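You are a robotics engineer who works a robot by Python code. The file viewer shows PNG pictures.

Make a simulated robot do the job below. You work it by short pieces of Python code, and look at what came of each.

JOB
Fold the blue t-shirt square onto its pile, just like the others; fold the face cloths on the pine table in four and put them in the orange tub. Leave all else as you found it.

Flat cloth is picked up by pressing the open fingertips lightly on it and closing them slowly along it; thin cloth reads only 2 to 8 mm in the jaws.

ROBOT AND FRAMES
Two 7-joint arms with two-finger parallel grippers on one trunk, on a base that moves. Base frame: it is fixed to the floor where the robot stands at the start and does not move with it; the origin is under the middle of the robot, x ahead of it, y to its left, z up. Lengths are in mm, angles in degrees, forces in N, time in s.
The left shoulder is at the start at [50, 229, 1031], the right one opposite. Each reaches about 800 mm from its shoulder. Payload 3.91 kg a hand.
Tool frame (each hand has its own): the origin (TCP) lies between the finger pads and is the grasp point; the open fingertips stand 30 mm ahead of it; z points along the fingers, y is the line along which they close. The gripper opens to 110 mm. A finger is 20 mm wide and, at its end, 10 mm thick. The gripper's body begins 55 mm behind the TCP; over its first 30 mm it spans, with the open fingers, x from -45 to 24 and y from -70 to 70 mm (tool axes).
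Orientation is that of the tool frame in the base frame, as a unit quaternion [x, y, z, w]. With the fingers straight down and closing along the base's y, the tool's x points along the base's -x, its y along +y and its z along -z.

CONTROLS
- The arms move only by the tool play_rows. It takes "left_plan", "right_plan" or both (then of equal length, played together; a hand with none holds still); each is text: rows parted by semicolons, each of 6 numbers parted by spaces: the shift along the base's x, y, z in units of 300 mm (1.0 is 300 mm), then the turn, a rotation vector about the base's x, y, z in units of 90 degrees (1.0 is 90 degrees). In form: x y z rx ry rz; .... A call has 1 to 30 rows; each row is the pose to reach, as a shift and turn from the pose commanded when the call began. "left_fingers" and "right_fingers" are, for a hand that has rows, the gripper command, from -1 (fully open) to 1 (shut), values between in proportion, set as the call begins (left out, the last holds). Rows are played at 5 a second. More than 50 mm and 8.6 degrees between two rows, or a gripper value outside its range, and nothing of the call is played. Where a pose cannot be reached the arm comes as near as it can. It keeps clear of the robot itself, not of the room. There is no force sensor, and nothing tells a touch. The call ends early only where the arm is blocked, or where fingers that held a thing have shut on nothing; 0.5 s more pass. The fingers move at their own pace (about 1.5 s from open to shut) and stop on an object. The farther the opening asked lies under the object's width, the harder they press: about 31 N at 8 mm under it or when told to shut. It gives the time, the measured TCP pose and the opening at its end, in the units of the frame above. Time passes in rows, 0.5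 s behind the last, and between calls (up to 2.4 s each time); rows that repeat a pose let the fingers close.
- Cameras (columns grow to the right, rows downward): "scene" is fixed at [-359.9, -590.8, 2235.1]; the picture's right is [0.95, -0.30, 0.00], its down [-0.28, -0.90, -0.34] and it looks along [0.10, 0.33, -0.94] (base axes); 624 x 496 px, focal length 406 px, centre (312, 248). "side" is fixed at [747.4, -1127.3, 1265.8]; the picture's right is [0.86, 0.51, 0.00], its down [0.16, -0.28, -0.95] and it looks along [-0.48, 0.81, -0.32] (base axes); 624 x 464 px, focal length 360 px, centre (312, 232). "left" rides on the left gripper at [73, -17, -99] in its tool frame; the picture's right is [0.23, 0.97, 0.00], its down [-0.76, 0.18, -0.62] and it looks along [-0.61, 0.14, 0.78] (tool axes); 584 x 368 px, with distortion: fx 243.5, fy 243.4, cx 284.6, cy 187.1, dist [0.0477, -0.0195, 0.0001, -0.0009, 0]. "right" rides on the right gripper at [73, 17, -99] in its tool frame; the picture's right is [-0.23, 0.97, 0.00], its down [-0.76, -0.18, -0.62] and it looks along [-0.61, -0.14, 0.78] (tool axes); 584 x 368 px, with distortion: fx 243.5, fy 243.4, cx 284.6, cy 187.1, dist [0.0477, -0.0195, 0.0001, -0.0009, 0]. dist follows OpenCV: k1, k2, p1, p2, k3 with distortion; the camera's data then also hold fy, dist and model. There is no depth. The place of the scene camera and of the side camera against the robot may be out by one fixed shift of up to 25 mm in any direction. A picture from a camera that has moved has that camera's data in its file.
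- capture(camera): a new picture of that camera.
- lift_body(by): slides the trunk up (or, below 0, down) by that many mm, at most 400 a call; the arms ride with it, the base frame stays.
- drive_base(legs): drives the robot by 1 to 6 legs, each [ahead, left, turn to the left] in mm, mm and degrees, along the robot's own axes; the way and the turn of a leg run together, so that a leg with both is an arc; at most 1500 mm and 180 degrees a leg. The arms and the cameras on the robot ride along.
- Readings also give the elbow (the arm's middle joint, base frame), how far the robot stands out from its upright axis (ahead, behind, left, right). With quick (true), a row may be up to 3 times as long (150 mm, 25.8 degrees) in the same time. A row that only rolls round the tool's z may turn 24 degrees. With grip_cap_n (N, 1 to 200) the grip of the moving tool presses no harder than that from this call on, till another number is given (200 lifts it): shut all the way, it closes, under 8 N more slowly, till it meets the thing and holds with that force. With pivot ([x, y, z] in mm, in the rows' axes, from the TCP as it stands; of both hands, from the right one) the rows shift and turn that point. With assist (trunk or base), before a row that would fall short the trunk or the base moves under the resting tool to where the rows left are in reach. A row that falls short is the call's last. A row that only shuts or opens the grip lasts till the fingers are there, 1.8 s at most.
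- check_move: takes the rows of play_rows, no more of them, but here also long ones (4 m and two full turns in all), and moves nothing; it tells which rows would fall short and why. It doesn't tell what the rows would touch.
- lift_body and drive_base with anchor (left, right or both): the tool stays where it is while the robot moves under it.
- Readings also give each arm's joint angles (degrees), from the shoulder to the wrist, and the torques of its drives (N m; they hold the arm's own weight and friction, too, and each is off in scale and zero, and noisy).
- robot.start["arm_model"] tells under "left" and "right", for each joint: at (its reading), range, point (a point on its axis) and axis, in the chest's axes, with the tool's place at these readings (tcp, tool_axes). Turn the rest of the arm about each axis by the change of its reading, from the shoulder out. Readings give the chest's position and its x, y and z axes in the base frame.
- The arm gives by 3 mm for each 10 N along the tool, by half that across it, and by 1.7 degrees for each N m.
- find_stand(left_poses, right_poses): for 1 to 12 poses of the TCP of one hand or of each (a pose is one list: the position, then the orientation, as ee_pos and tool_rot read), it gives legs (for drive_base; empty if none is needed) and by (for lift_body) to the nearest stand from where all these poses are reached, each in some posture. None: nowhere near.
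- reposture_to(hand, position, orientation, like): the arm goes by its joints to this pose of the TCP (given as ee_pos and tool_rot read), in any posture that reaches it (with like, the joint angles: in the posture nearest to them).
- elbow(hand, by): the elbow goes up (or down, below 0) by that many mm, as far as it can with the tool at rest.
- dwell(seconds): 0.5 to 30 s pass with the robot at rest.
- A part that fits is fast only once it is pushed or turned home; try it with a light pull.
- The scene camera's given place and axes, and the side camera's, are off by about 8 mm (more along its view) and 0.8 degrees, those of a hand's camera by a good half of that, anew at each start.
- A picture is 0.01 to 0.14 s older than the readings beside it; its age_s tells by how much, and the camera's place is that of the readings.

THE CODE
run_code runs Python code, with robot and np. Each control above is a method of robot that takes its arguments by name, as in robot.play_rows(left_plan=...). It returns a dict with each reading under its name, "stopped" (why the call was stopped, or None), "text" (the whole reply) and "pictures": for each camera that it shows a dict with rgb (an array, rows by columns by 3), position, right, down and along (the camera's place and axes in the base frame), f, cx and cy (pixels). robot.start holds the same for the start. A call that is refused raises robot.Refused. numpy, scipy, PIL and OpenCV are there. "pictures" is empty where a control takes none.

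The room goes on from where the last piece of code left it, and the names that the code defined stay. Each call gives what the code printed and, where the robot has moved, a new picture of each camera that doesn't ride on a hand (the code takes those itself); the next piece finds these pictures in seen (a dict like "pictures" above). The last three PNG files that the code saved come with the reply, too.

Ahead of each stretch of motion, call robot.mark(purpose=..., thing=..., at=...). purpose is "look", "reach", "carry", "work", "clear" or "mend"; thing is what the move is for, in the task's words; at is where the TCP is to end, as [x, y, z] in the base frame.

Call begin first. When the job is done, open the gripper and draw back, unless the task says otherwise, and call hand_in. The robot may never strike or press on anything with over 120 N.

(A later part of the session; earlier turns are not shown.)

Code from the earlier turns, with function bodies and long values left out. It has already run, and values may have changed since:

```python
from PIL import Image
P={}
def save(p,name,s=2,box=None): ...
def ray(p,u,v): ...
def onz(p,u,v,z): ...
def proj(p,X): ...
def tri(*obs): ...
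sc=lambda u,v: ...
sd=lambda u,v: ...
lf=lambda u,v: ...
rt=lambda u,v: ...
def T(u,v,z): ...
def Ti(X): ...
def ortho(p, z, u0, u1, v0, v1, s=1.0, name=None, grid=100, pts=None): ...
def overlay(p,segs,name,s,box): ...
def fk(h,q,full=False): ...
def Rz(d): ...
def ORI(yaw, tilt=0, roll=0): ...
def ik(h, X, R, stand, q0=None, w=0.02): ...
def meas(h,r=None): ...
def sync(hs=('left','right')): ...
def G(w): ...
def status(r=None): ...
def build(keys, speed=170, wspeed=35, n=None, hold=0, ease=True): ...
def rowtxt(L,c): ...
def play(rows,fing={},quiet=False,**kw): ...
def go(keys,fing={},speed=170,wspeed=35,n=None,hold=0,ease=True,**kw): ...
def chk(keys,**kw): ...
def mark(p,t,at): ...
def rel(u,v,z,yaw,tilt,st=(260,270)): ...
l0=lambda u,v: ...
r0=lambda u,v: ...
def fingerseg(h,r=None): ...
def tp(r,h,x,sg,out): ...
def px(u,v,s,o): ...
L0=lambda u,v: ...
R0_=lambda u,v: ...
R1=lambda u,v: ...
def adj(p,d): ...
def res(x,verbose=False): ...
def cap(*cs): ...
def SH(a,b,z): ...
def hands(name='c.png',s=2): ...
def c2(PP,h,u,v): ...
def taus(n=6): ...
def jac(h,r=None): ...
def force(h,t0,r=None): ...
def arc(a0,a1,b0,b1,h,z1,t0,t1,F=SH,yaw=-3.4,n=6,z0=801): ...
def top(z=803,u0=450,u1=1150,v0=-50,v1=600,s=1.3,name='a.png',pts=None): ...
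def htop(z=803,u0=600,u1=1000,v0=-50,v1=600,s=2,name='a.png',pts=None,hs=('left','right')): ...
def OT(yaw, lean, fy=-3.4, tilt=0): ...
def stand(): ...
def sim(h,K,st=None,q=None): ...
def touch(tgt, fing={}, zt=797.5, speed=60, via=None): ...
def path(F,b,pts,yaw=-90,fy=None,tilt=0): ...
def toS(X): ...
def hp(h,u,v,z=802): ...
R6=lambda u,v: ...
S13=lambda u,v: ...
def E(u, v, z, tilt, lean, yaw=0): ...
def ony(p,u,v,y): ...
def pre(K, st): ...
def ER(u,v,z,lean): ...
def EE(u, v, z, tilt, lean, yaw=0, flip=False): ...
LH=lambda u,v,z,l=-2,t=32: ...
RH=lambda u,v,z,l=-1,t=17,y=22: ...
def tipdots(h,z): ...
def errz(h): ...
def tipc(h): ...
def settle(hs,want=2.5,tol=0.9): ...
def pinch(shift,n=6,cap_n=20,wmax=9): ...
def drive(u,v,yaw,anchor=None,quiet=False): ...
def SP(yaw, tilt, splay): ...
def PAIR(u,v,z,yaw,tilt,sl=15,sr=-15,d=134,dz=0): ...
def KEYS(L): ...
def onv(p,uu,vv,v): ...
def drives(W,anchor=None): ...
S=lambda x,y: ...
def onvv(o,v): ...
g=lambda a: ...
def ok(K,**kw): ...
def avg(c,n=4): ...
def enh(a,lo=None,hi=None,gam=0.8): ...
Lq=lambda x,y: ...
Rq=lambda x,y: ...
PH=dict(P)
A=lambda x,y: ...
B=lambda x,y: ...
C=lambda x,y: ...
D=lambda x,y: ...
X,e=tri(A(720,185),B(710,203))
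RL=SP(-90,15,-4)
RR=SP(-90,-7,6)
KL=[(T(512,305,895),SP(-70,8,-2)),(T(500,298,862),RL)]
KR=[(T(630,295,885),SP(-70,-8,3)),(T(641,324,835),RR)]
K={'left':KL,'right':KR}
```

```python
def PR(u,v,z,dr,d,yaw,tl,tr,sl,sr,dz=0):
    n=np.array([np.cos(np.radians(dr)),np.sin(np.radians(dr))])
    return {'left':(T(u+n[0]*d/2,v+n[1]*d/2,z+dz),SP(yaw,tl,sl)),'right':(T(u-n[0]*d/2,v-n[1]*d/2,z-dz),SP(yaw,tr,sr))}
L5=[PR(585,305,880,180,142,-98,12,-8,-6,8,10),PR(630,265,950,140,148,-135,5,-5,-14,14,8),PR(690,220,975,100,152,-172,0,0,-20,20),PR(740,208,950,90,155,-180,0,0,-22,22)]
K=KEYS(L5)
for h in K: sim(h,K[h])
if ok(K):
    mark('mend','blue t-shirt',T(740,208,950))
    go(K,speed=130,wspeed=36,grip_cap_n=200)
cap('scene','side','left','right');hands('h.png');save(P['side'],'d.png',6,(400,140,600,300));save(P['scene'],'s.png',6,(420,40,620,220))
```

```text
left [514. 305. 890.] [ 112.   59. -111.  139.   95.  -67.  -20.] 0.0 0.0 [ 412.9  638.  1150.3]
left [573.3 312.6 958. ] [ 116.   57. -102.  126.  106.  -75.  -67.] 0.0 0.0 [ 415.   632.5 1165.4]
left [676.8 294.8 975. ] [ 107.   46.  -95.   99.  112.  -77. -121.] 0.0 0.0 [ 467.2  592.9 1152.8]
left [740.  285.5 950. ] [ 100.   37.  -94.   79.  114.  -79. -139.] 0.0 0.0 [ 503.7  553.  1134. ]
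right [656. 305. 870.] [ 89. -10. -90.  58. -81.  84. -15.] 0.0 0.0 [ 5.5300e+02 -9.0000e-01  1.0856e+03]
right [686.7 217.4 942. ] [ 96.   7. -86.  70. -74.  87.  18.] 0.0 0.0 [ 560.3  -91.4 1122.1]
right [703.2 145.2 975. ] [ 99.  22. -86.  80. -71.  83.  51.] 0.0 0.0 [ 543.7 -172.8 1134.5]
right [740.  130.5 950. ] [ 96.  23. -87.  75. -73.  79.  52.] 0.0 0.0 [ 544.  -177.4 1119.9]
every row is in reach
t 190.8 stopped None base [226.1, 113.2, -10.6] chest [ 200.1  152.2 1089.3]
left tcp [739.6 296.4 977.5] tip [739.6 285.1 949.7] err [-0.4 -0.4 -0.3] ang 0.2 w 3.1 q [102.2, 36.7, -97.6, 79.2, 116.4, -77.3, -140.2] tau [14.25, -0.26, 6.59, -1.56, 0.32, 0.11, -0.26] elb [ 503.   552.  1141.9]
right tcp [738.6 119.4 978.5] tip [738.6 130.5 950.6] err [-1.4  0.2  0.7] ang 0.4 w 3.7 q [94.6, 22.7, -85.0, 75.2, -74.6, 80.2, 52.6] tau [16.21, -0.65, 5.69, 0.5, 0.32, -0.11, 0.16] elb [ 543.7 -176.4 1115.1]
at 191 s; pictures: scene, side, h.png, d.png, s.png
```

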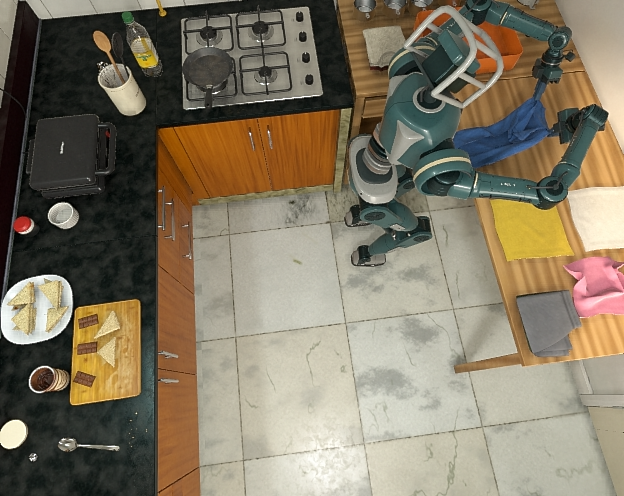

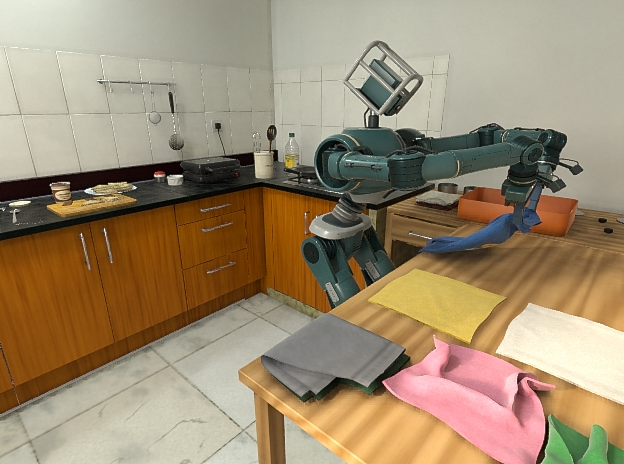

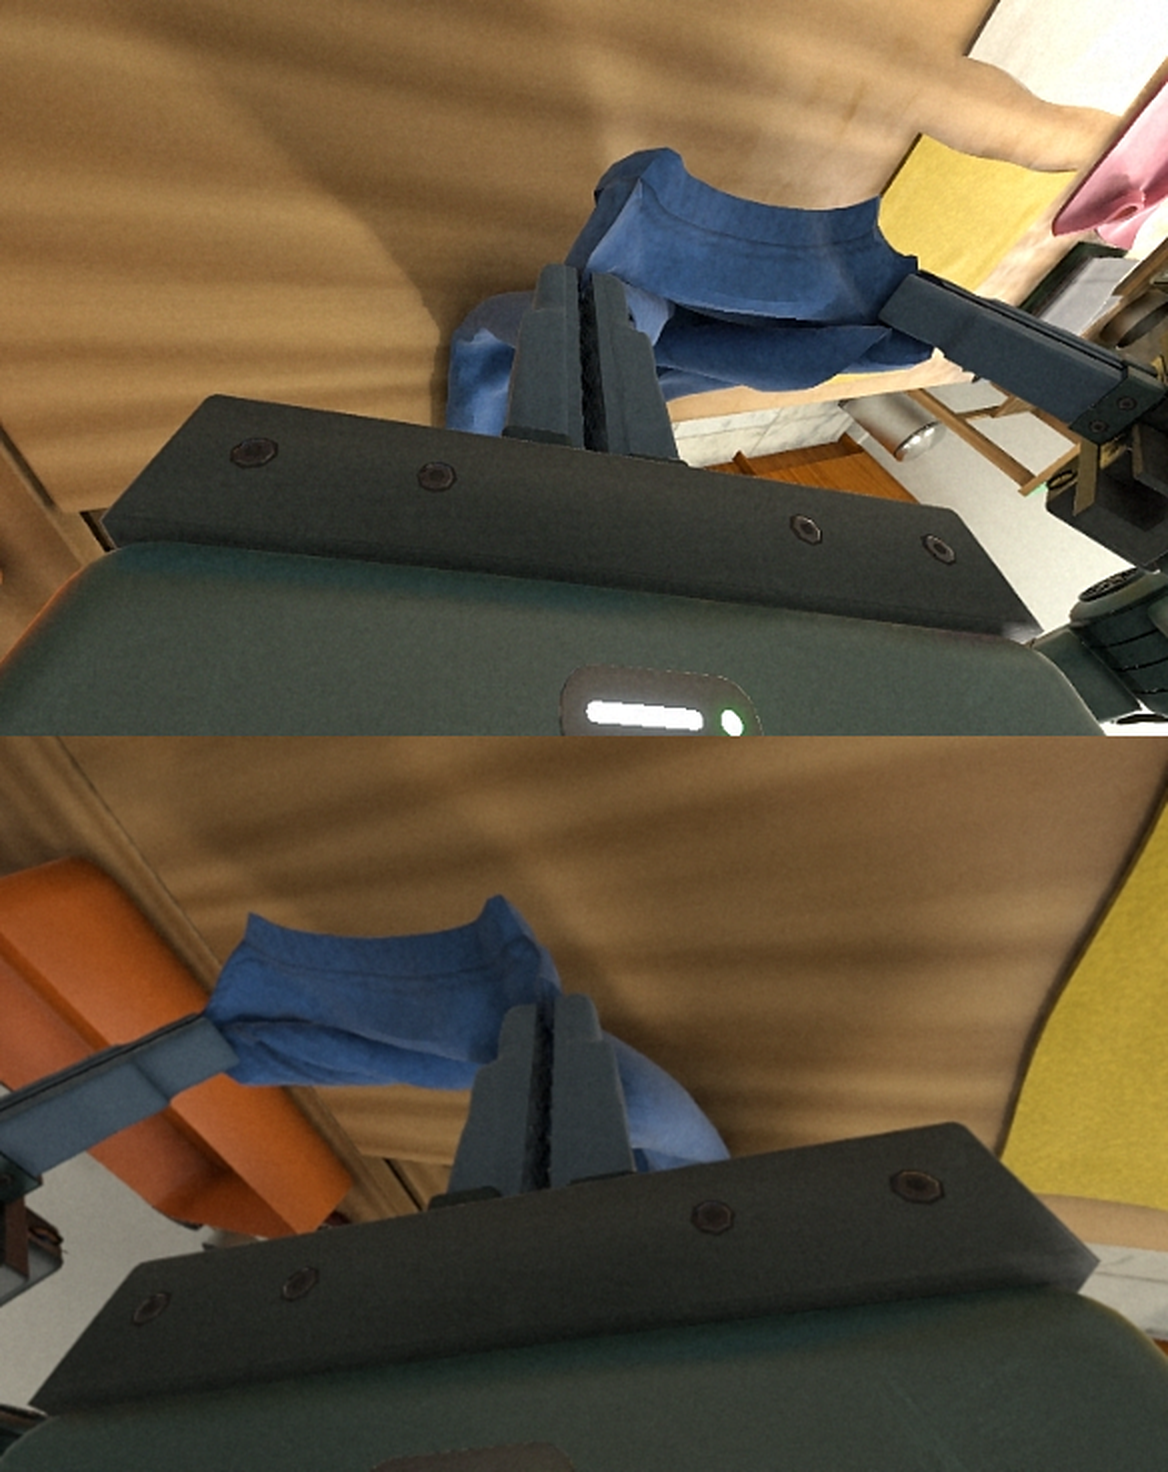

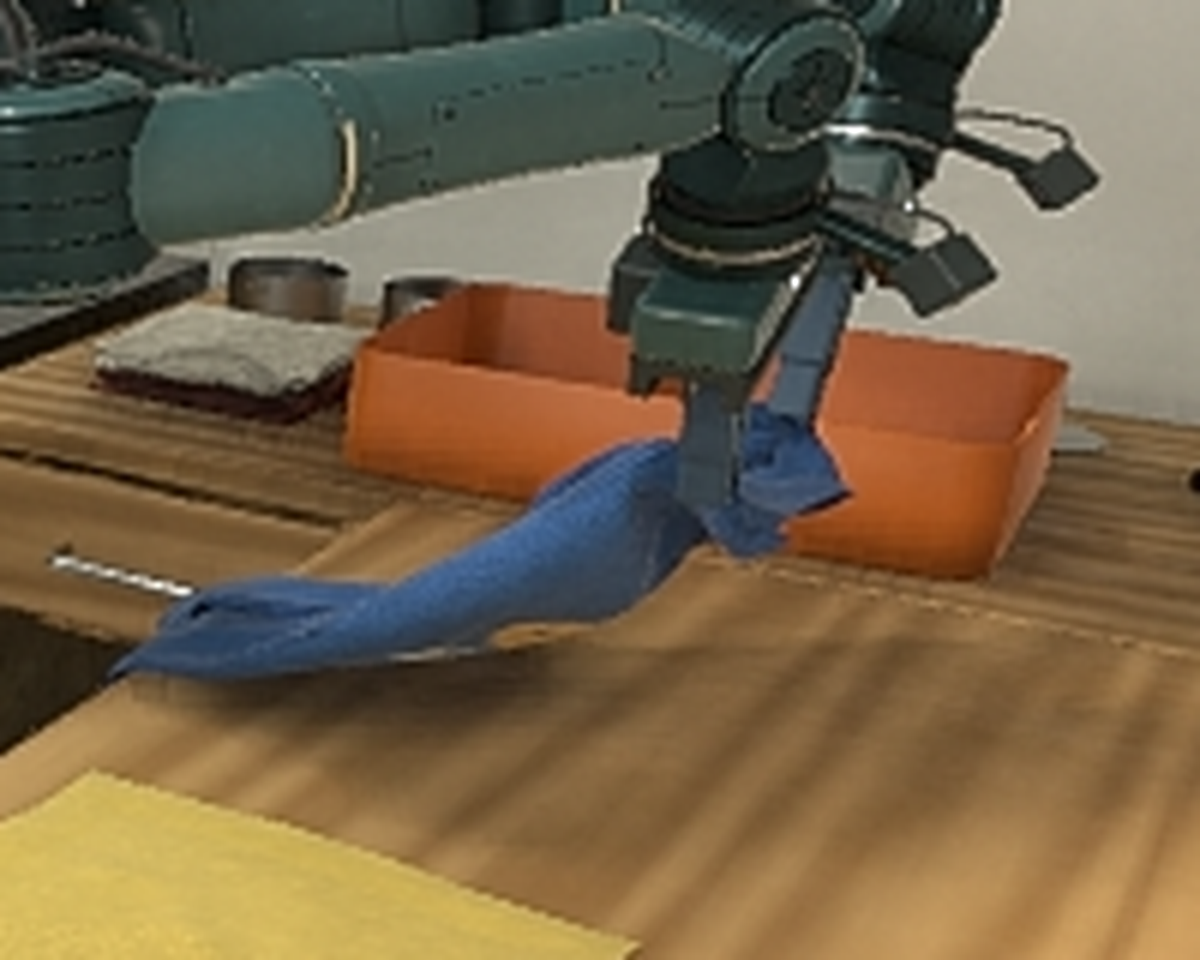

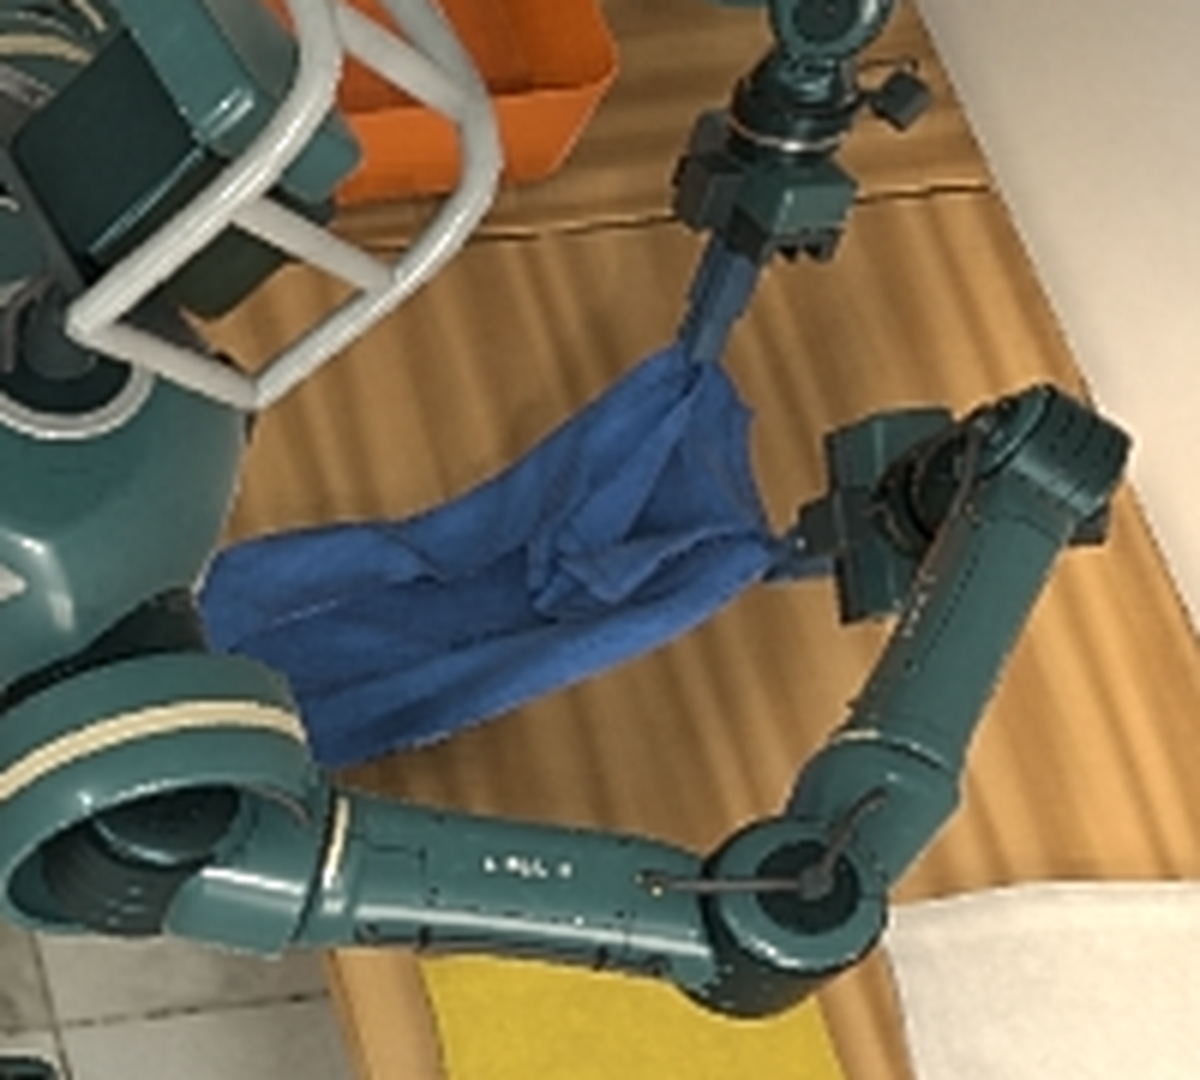

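```python
print(Ti(onz(P['side'],*px(110,675,6,(400,140)),803)),[Ti(onz(P['scene'],*px(*q,6,(420,40)),805)) for q in[(330,768),(215,555),(200,600)]])
L6=[PR(800,206,890,90,156,-180,-8,-8,-28,28),PR(845,205,835,90,158,-180,-14,-14,-35,35),PR(860,205,814,90,158,-180,-15,-15,-38,38)]
K=KEYS(L6)
for h in K: sim(h,K[h])
if ok(K):
    mark('mend','blue t-shirt',T(860,205,814))
    go(K,speed=120,wspeed=36)
cap('scene','side','left','right');hands('h.png');save(P['side'],'d.png',6,(400,160,600,300));top(805,400,950,50,380,2,'a.png')
```

```text
[478.5  76.8 803. ] [array([506.6, 100.1, 805. ]), array([470.6, 271.5, 805. ]), array([451.9, 237.5, 805. ])]
left [800. 284. 890.] [  93.   34.  -96.   69.  114.  -65. -153.] 0.0 0.0 [ 514.9  540.8 1100. ]
left [845. 284. 835.] [  82.   30.  -91.   55.  118.  -58. -170.] 0.0 0.0 [ 524.3  519.4 1051.5]
left [860. 284. 814.] [  66.   24.  -56.   51.   90.  -68. -170.] 5.0 2.2 [516.8 494.3 980.6]
right [800. 128. 890.] [ 86.  22. -85.  67. -79.  67.  40.] 0.0 0.0 [ 546.5 -172.9 1073. ]
right [845. 126. 835.] [ 78.  19. -81.  55. -77.  58.  23.] 0.0 0.0 [ 545.6 -157.1 1029.3]
right [860. 126. 814.] [ 75.  16. -78.  46. -74.  57.  14.] 0.0 0.0 [ 546.1 -139.9 1013.1]
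left hand would fall short: row 7 (row 7: joint 7 at its end (1 is at the shoulder); short by 9.0 mm and 1.0 degrees; another posture of the arm reaches the last pose; with assist the robot looks for a place from which the rows are in reach)
at 191 s; pictures: scene, side, h.png, d.png, a.png
```

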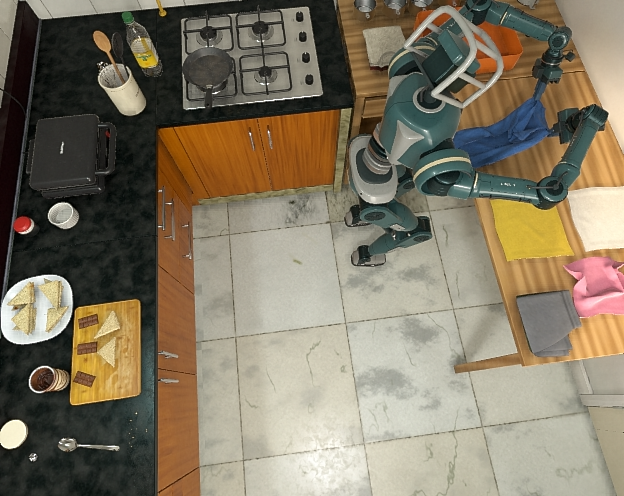

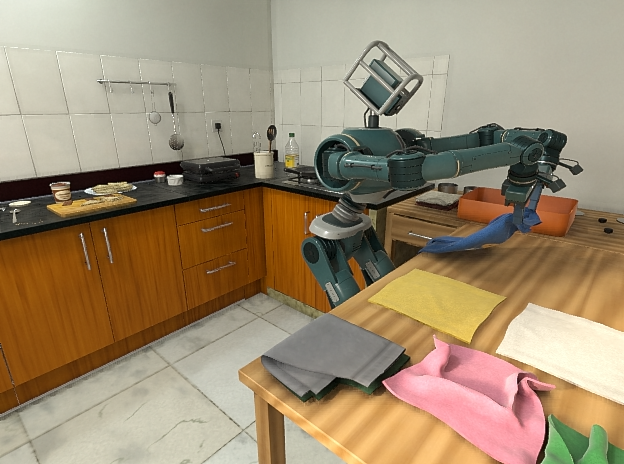

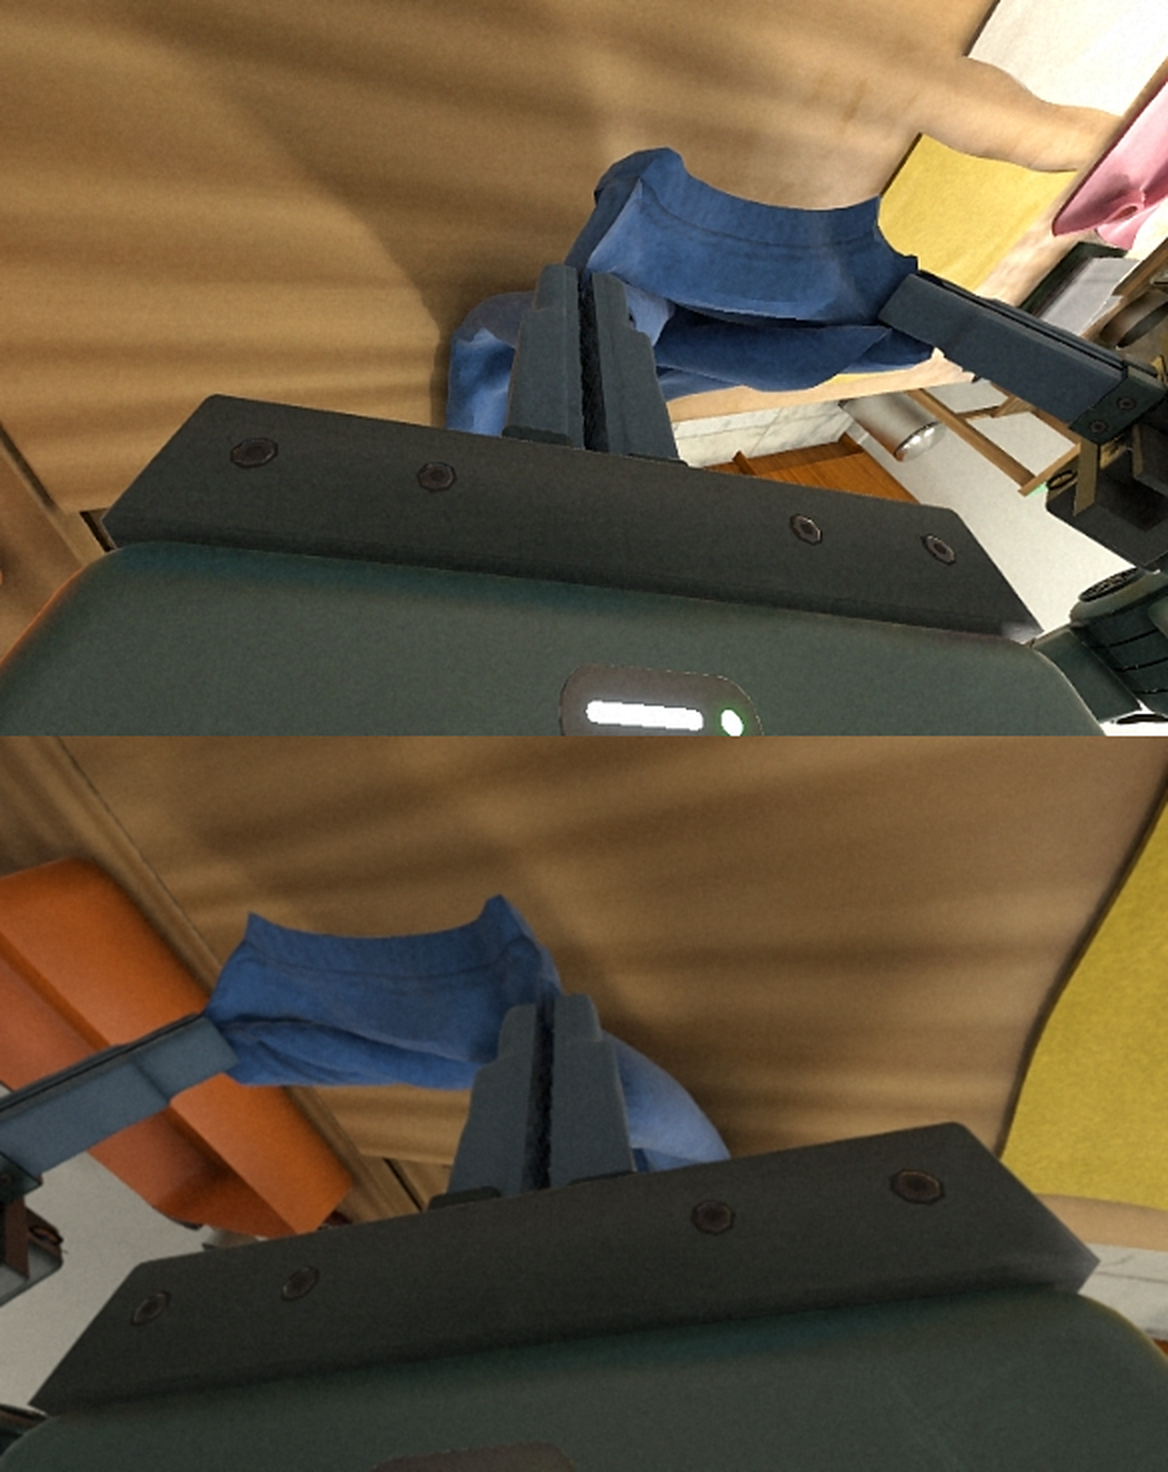

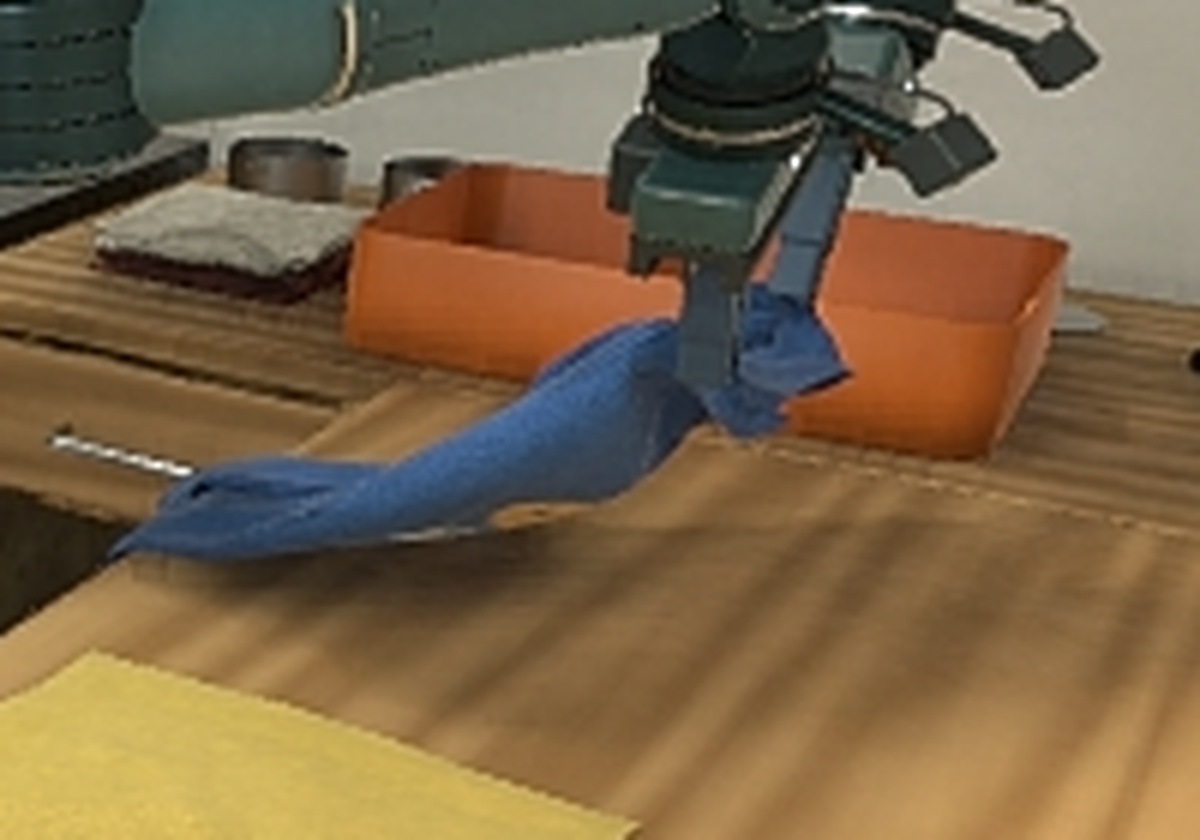

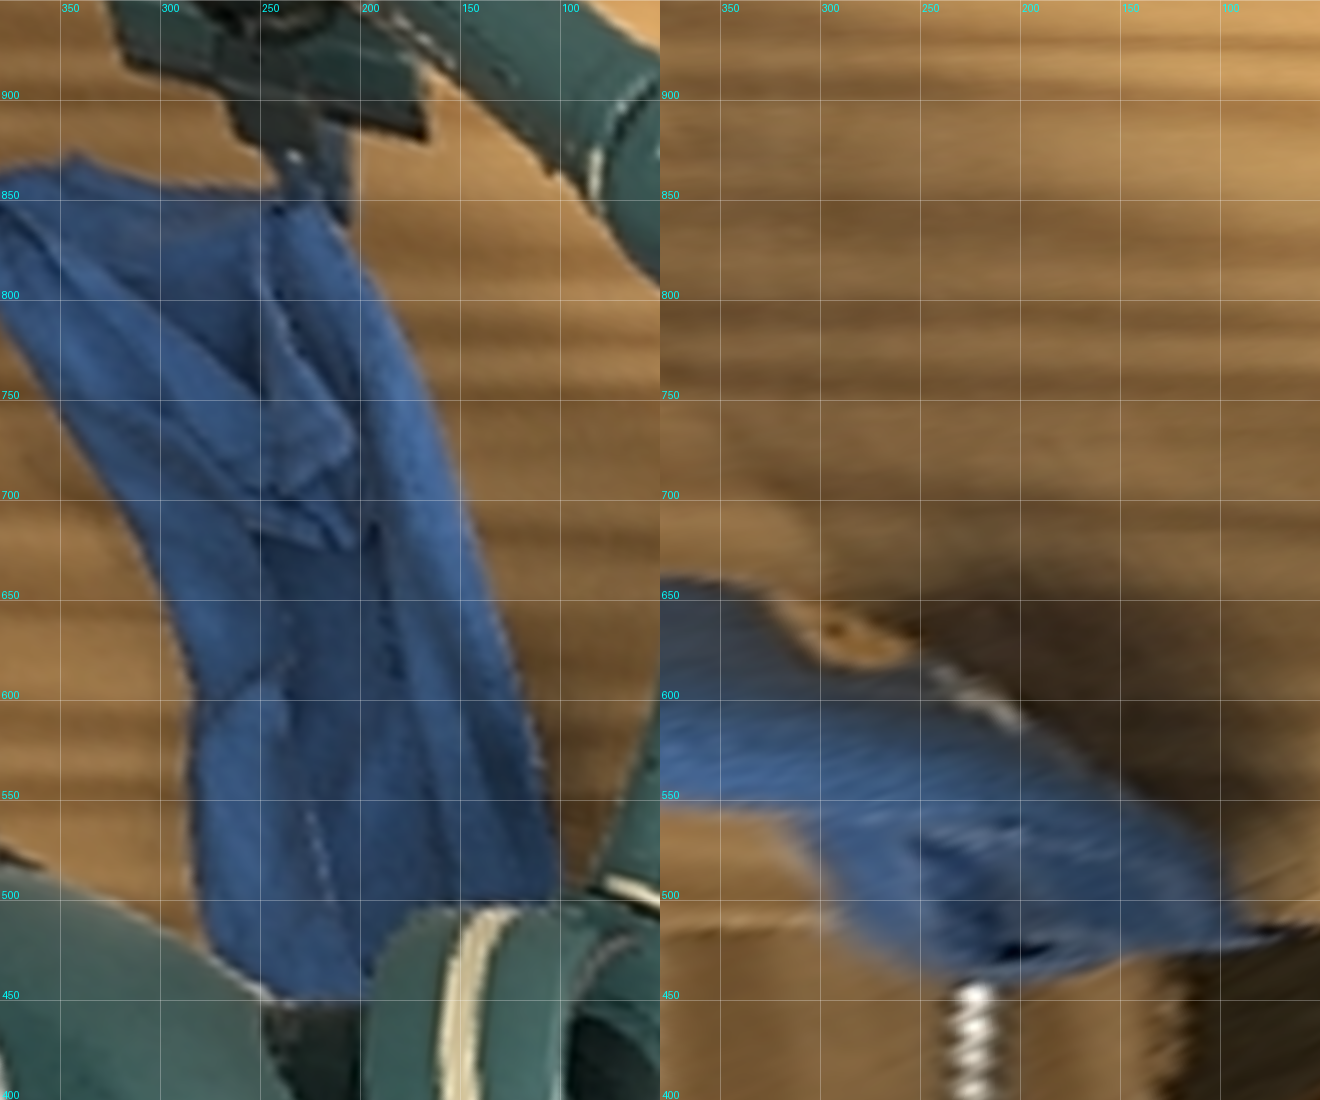

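```python
def LR(u,v,z,d,yl,tl,sl,yr,tr,sr): return {'left':(T(u,v+d/2,z),SP(yl,tl,sl)),'right':(T(u,v-d/2,z),SP(yr,tr,sr))}
L6=[LR(795,200,892,156,-174,-6,-26,-180,-8,28),LR(838,194,838,158,-170,-8,-32,-180,-14,34),LR(852,192,815,158,-168,-8,-34,-180,-15,36)]
K=KEYS(L6)
for h in K: sim(h,K[h])
if ok(K):
    mark('mend','blue t-shirt',T(852,192,815))
    go(K,speed=120,wspeed=36)
cap('scene','side','left','right');hands('h.png');save(P['side'],'d.png',6,(400,160,600,300));top(805,400,950,50,380,2,'a.png')
```

```text
left [795. 278. 892.] [  95.   34.  -99.   72.  112.  -64. -142.] 0.0 0.0 [ 515.4  539.2 1109.2]
left [838. 273. 838.] [  86.   29.  -96.   60.  114.  -56. -150.] 0.0 0.0 [ 526.9  517.6 1068.1]
left [852. 271. 815.] [  82.   27.  -95.   54.  115.  -54. -154.] 0.0 0.0 [ 530.8  505.1 1050.4]
right [795. 122. 892.] [ 87.  24. -85.  69. -79.  67.  41.] 0.0 0.0 [ 543.7 -181.3 1073.7]
right [838. 115. 838.] [ 79.  22. -82.  59. -78.  58.  25.] 0.0 0.0 [ 542.1 -171.4 1033. ]
right [852. 113. 815.] [ 75.  19. -80.  52. -76.  56.  18.] 0.0 0.0 [ 542.5 -158.2 1017.1]
every row is in reach
t 193.3 stopped None base [226.1, 113.2, -10.6] chest [ 200.2  152.1 1089.6]
left tcp [845.1 286.3 839.6] tip [852.  270.7 815. ] err [-0.  -0.4 -0. ] ang 0.3 w 3.1 q [81.8, 27.1, -93.3, 54.9, 113.8, -54.4, -153.1] tau [16.17, 0.64, 5.83, -0.33, 0.39, 0.27, -0.22] elb [ 530.2  505.5 1048.1]
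right tcp [844.7  95.2 838. ] tip [851.1 112.9 814.6] err [-1.  -0.1 -0.4] ang 0.2 w 3.7 q [75.1, 19.2, -79.9, 51.8, -76.6, 56.4, 17.8] tau [16.73, -0.99, 5.35, 2.23, 0.57, -0.47, 0.04] elb [ 541.3 -158.6 1016.1]
at 194 s; pictures: scene, side, h.png, d.png, a.png
```

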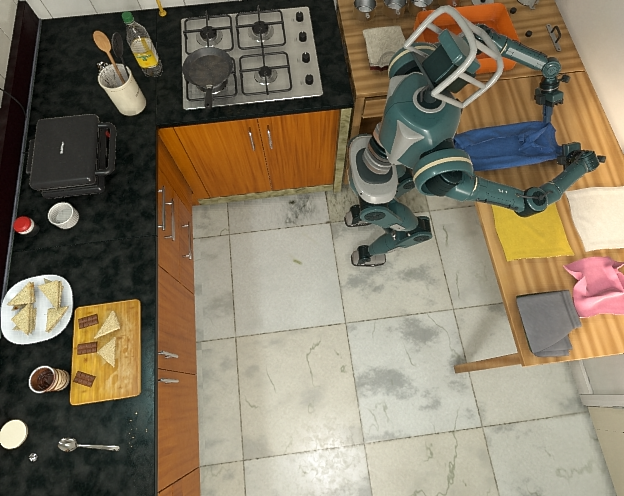

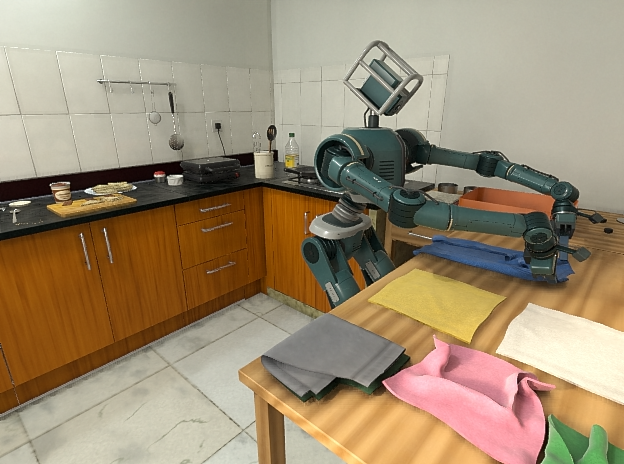

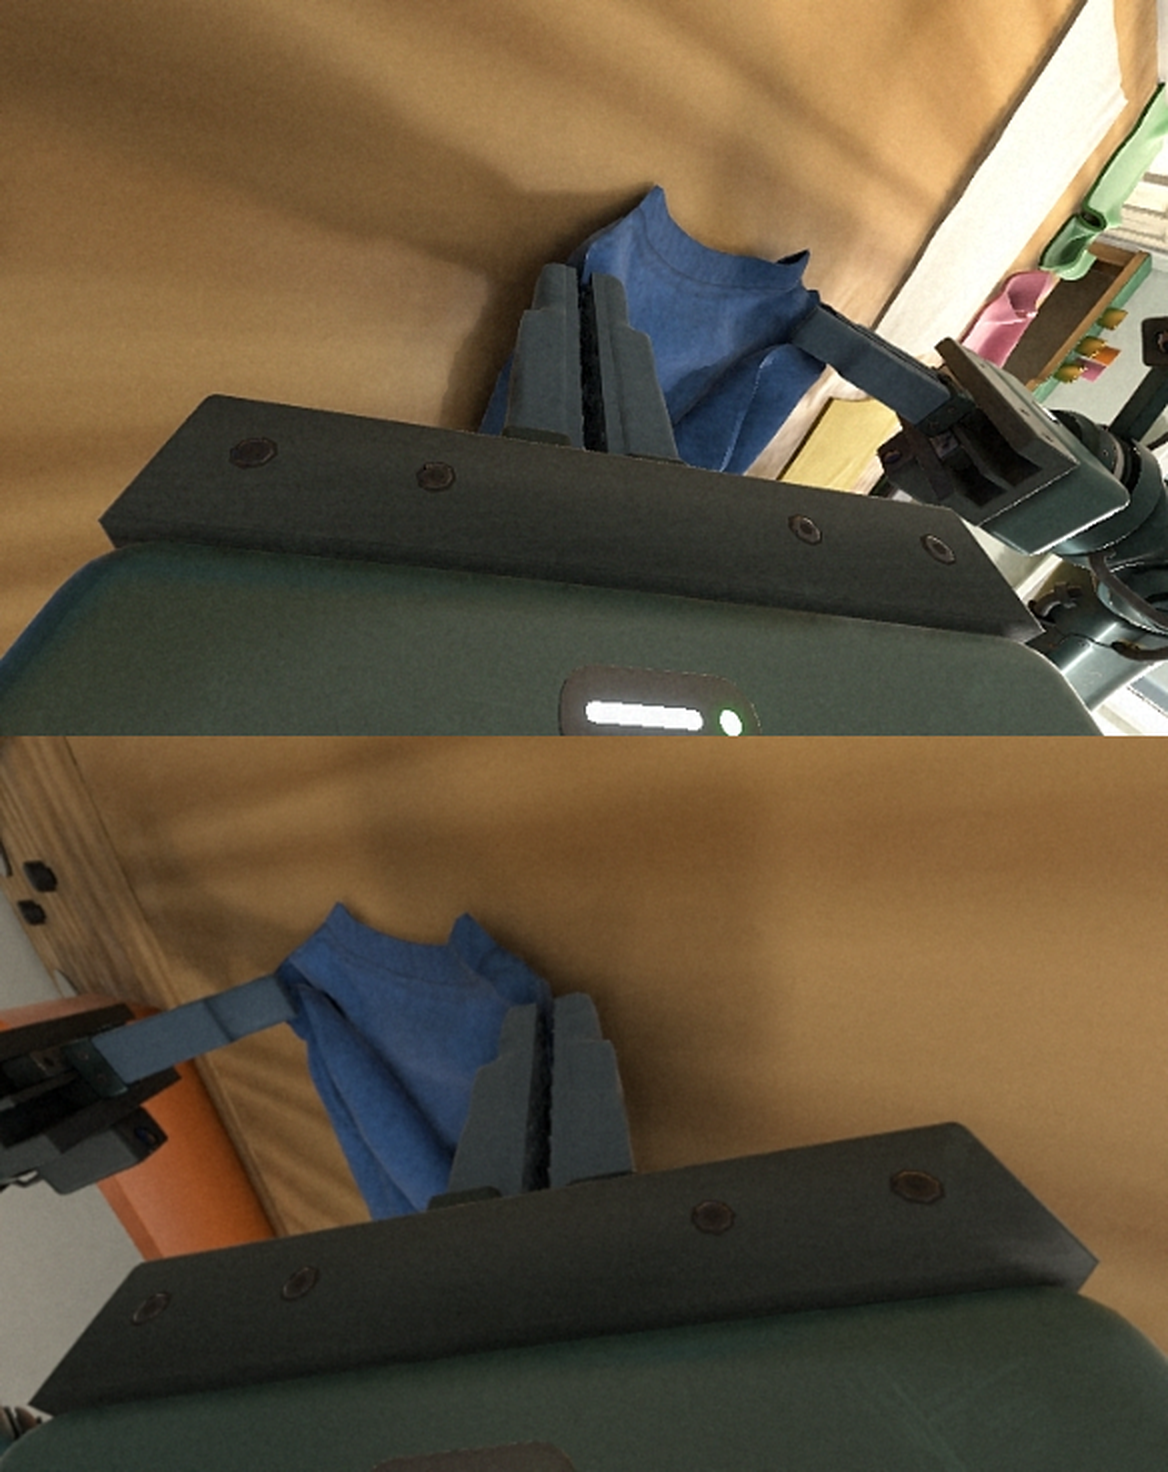

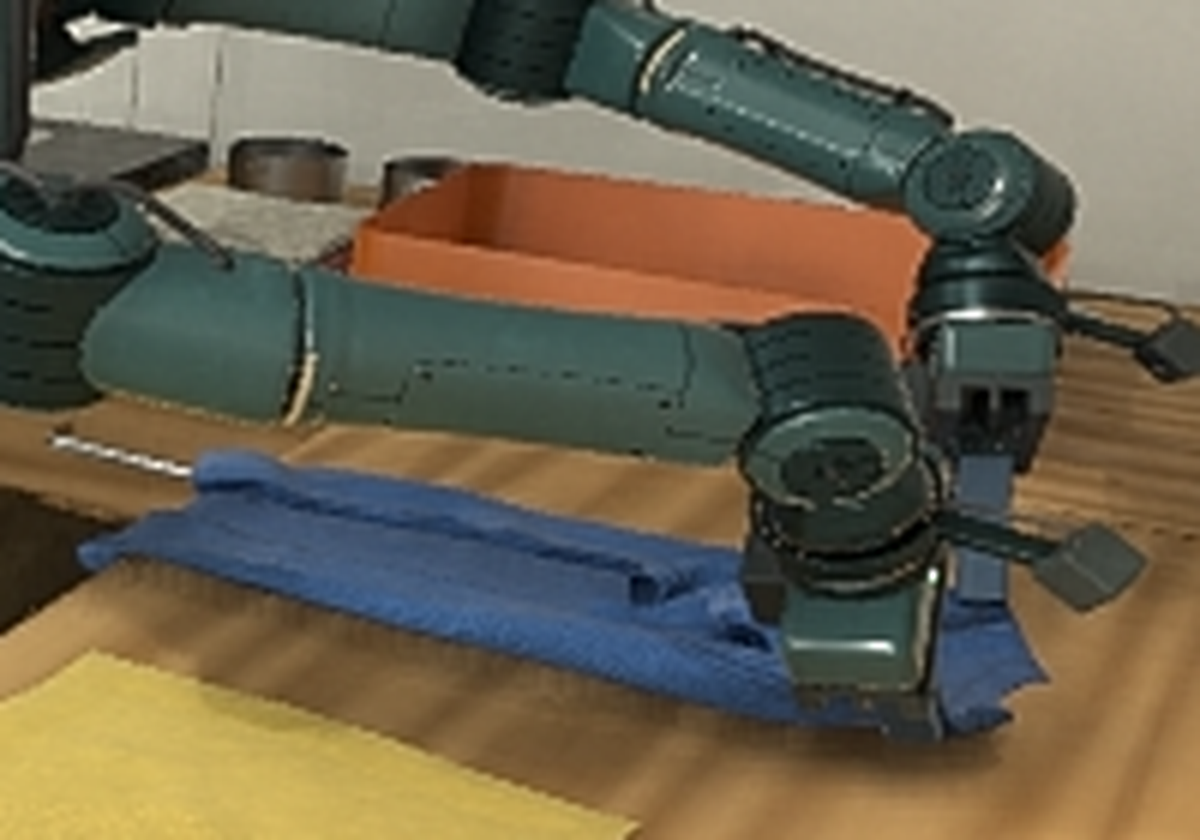

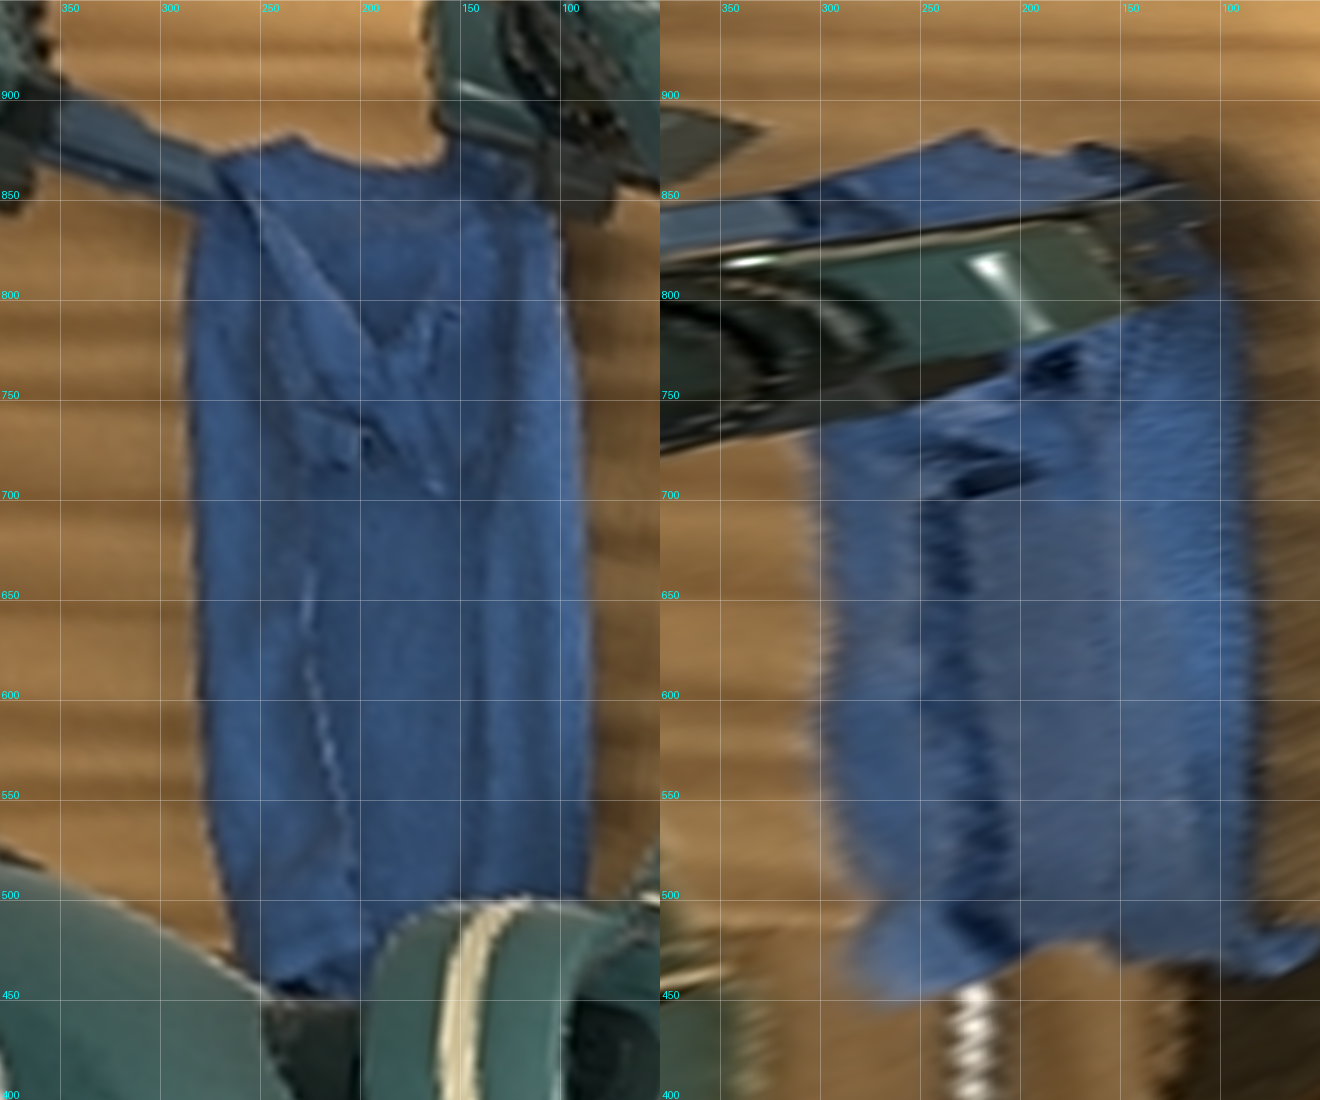

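```python
mark('clear','blue t-shirt',T(800,192,905))
go(KEYS([LR(852,192,816,160,-168,-8,-34,-180,-15,36)]),{'left':20,'right':20},n=3,ease=False,quiet=True)
K=KEYS([LR(848,192,840,205,-168,-6,-30,-180,-12,32),LR(805,192,905,190,-170,0,-12,-180,-2,14)])
if ok(K): go(K,{'left':34,'right':34},speed=130)
cap('scene','side')
for c in('left','right'): avg(c,3)
hands('h.png');top(805,400,950,50,380,2,'a.png')
PE={h:dict(P[h],rgb=enh(P[h]['rgb'])) for h in('left','right')}
Image.fromarray(np.hstack([np.array(ortho(PE[h],810,600,900,60,320,3,None,50)) for h in PE])).save('b.png')
```

```text
every row is in reach
t 197.1 stopped None base [226.1, 113.2, -10.6] chest [ 200.2  152.1 1089.5]
left tcp [803.5 293.4 934.8] tip [804.6 287.2 905.5] err [-0.4  0.3  0.5] ang 0.1 w 34.0 q [99.6, 23.0, -103.1, 59.1, 111.1, -78.2, -136.8] tau [15.57, 0.02, 5.83, -1.95, 0.25, 0.07, -0.28] elb [ 538.3  485.5 1134.2]
right tcp [802.2  89.5 934.4] tip [803.4  96.7 905.3] err [-1.8 -0.2  0.3] ang 0.4 w 33.7 q [92.3, 15.3, -88.4, 56.0, -80.4, 82.1, 40.5] tau [16.58, -0.42, 4.85, 0.19, 0.25, -0.11, 0.04] elb [ 555.4 -137.6 1101.9]
at 197 s; pictures: scene, side, h.png, a.png, b.png
```

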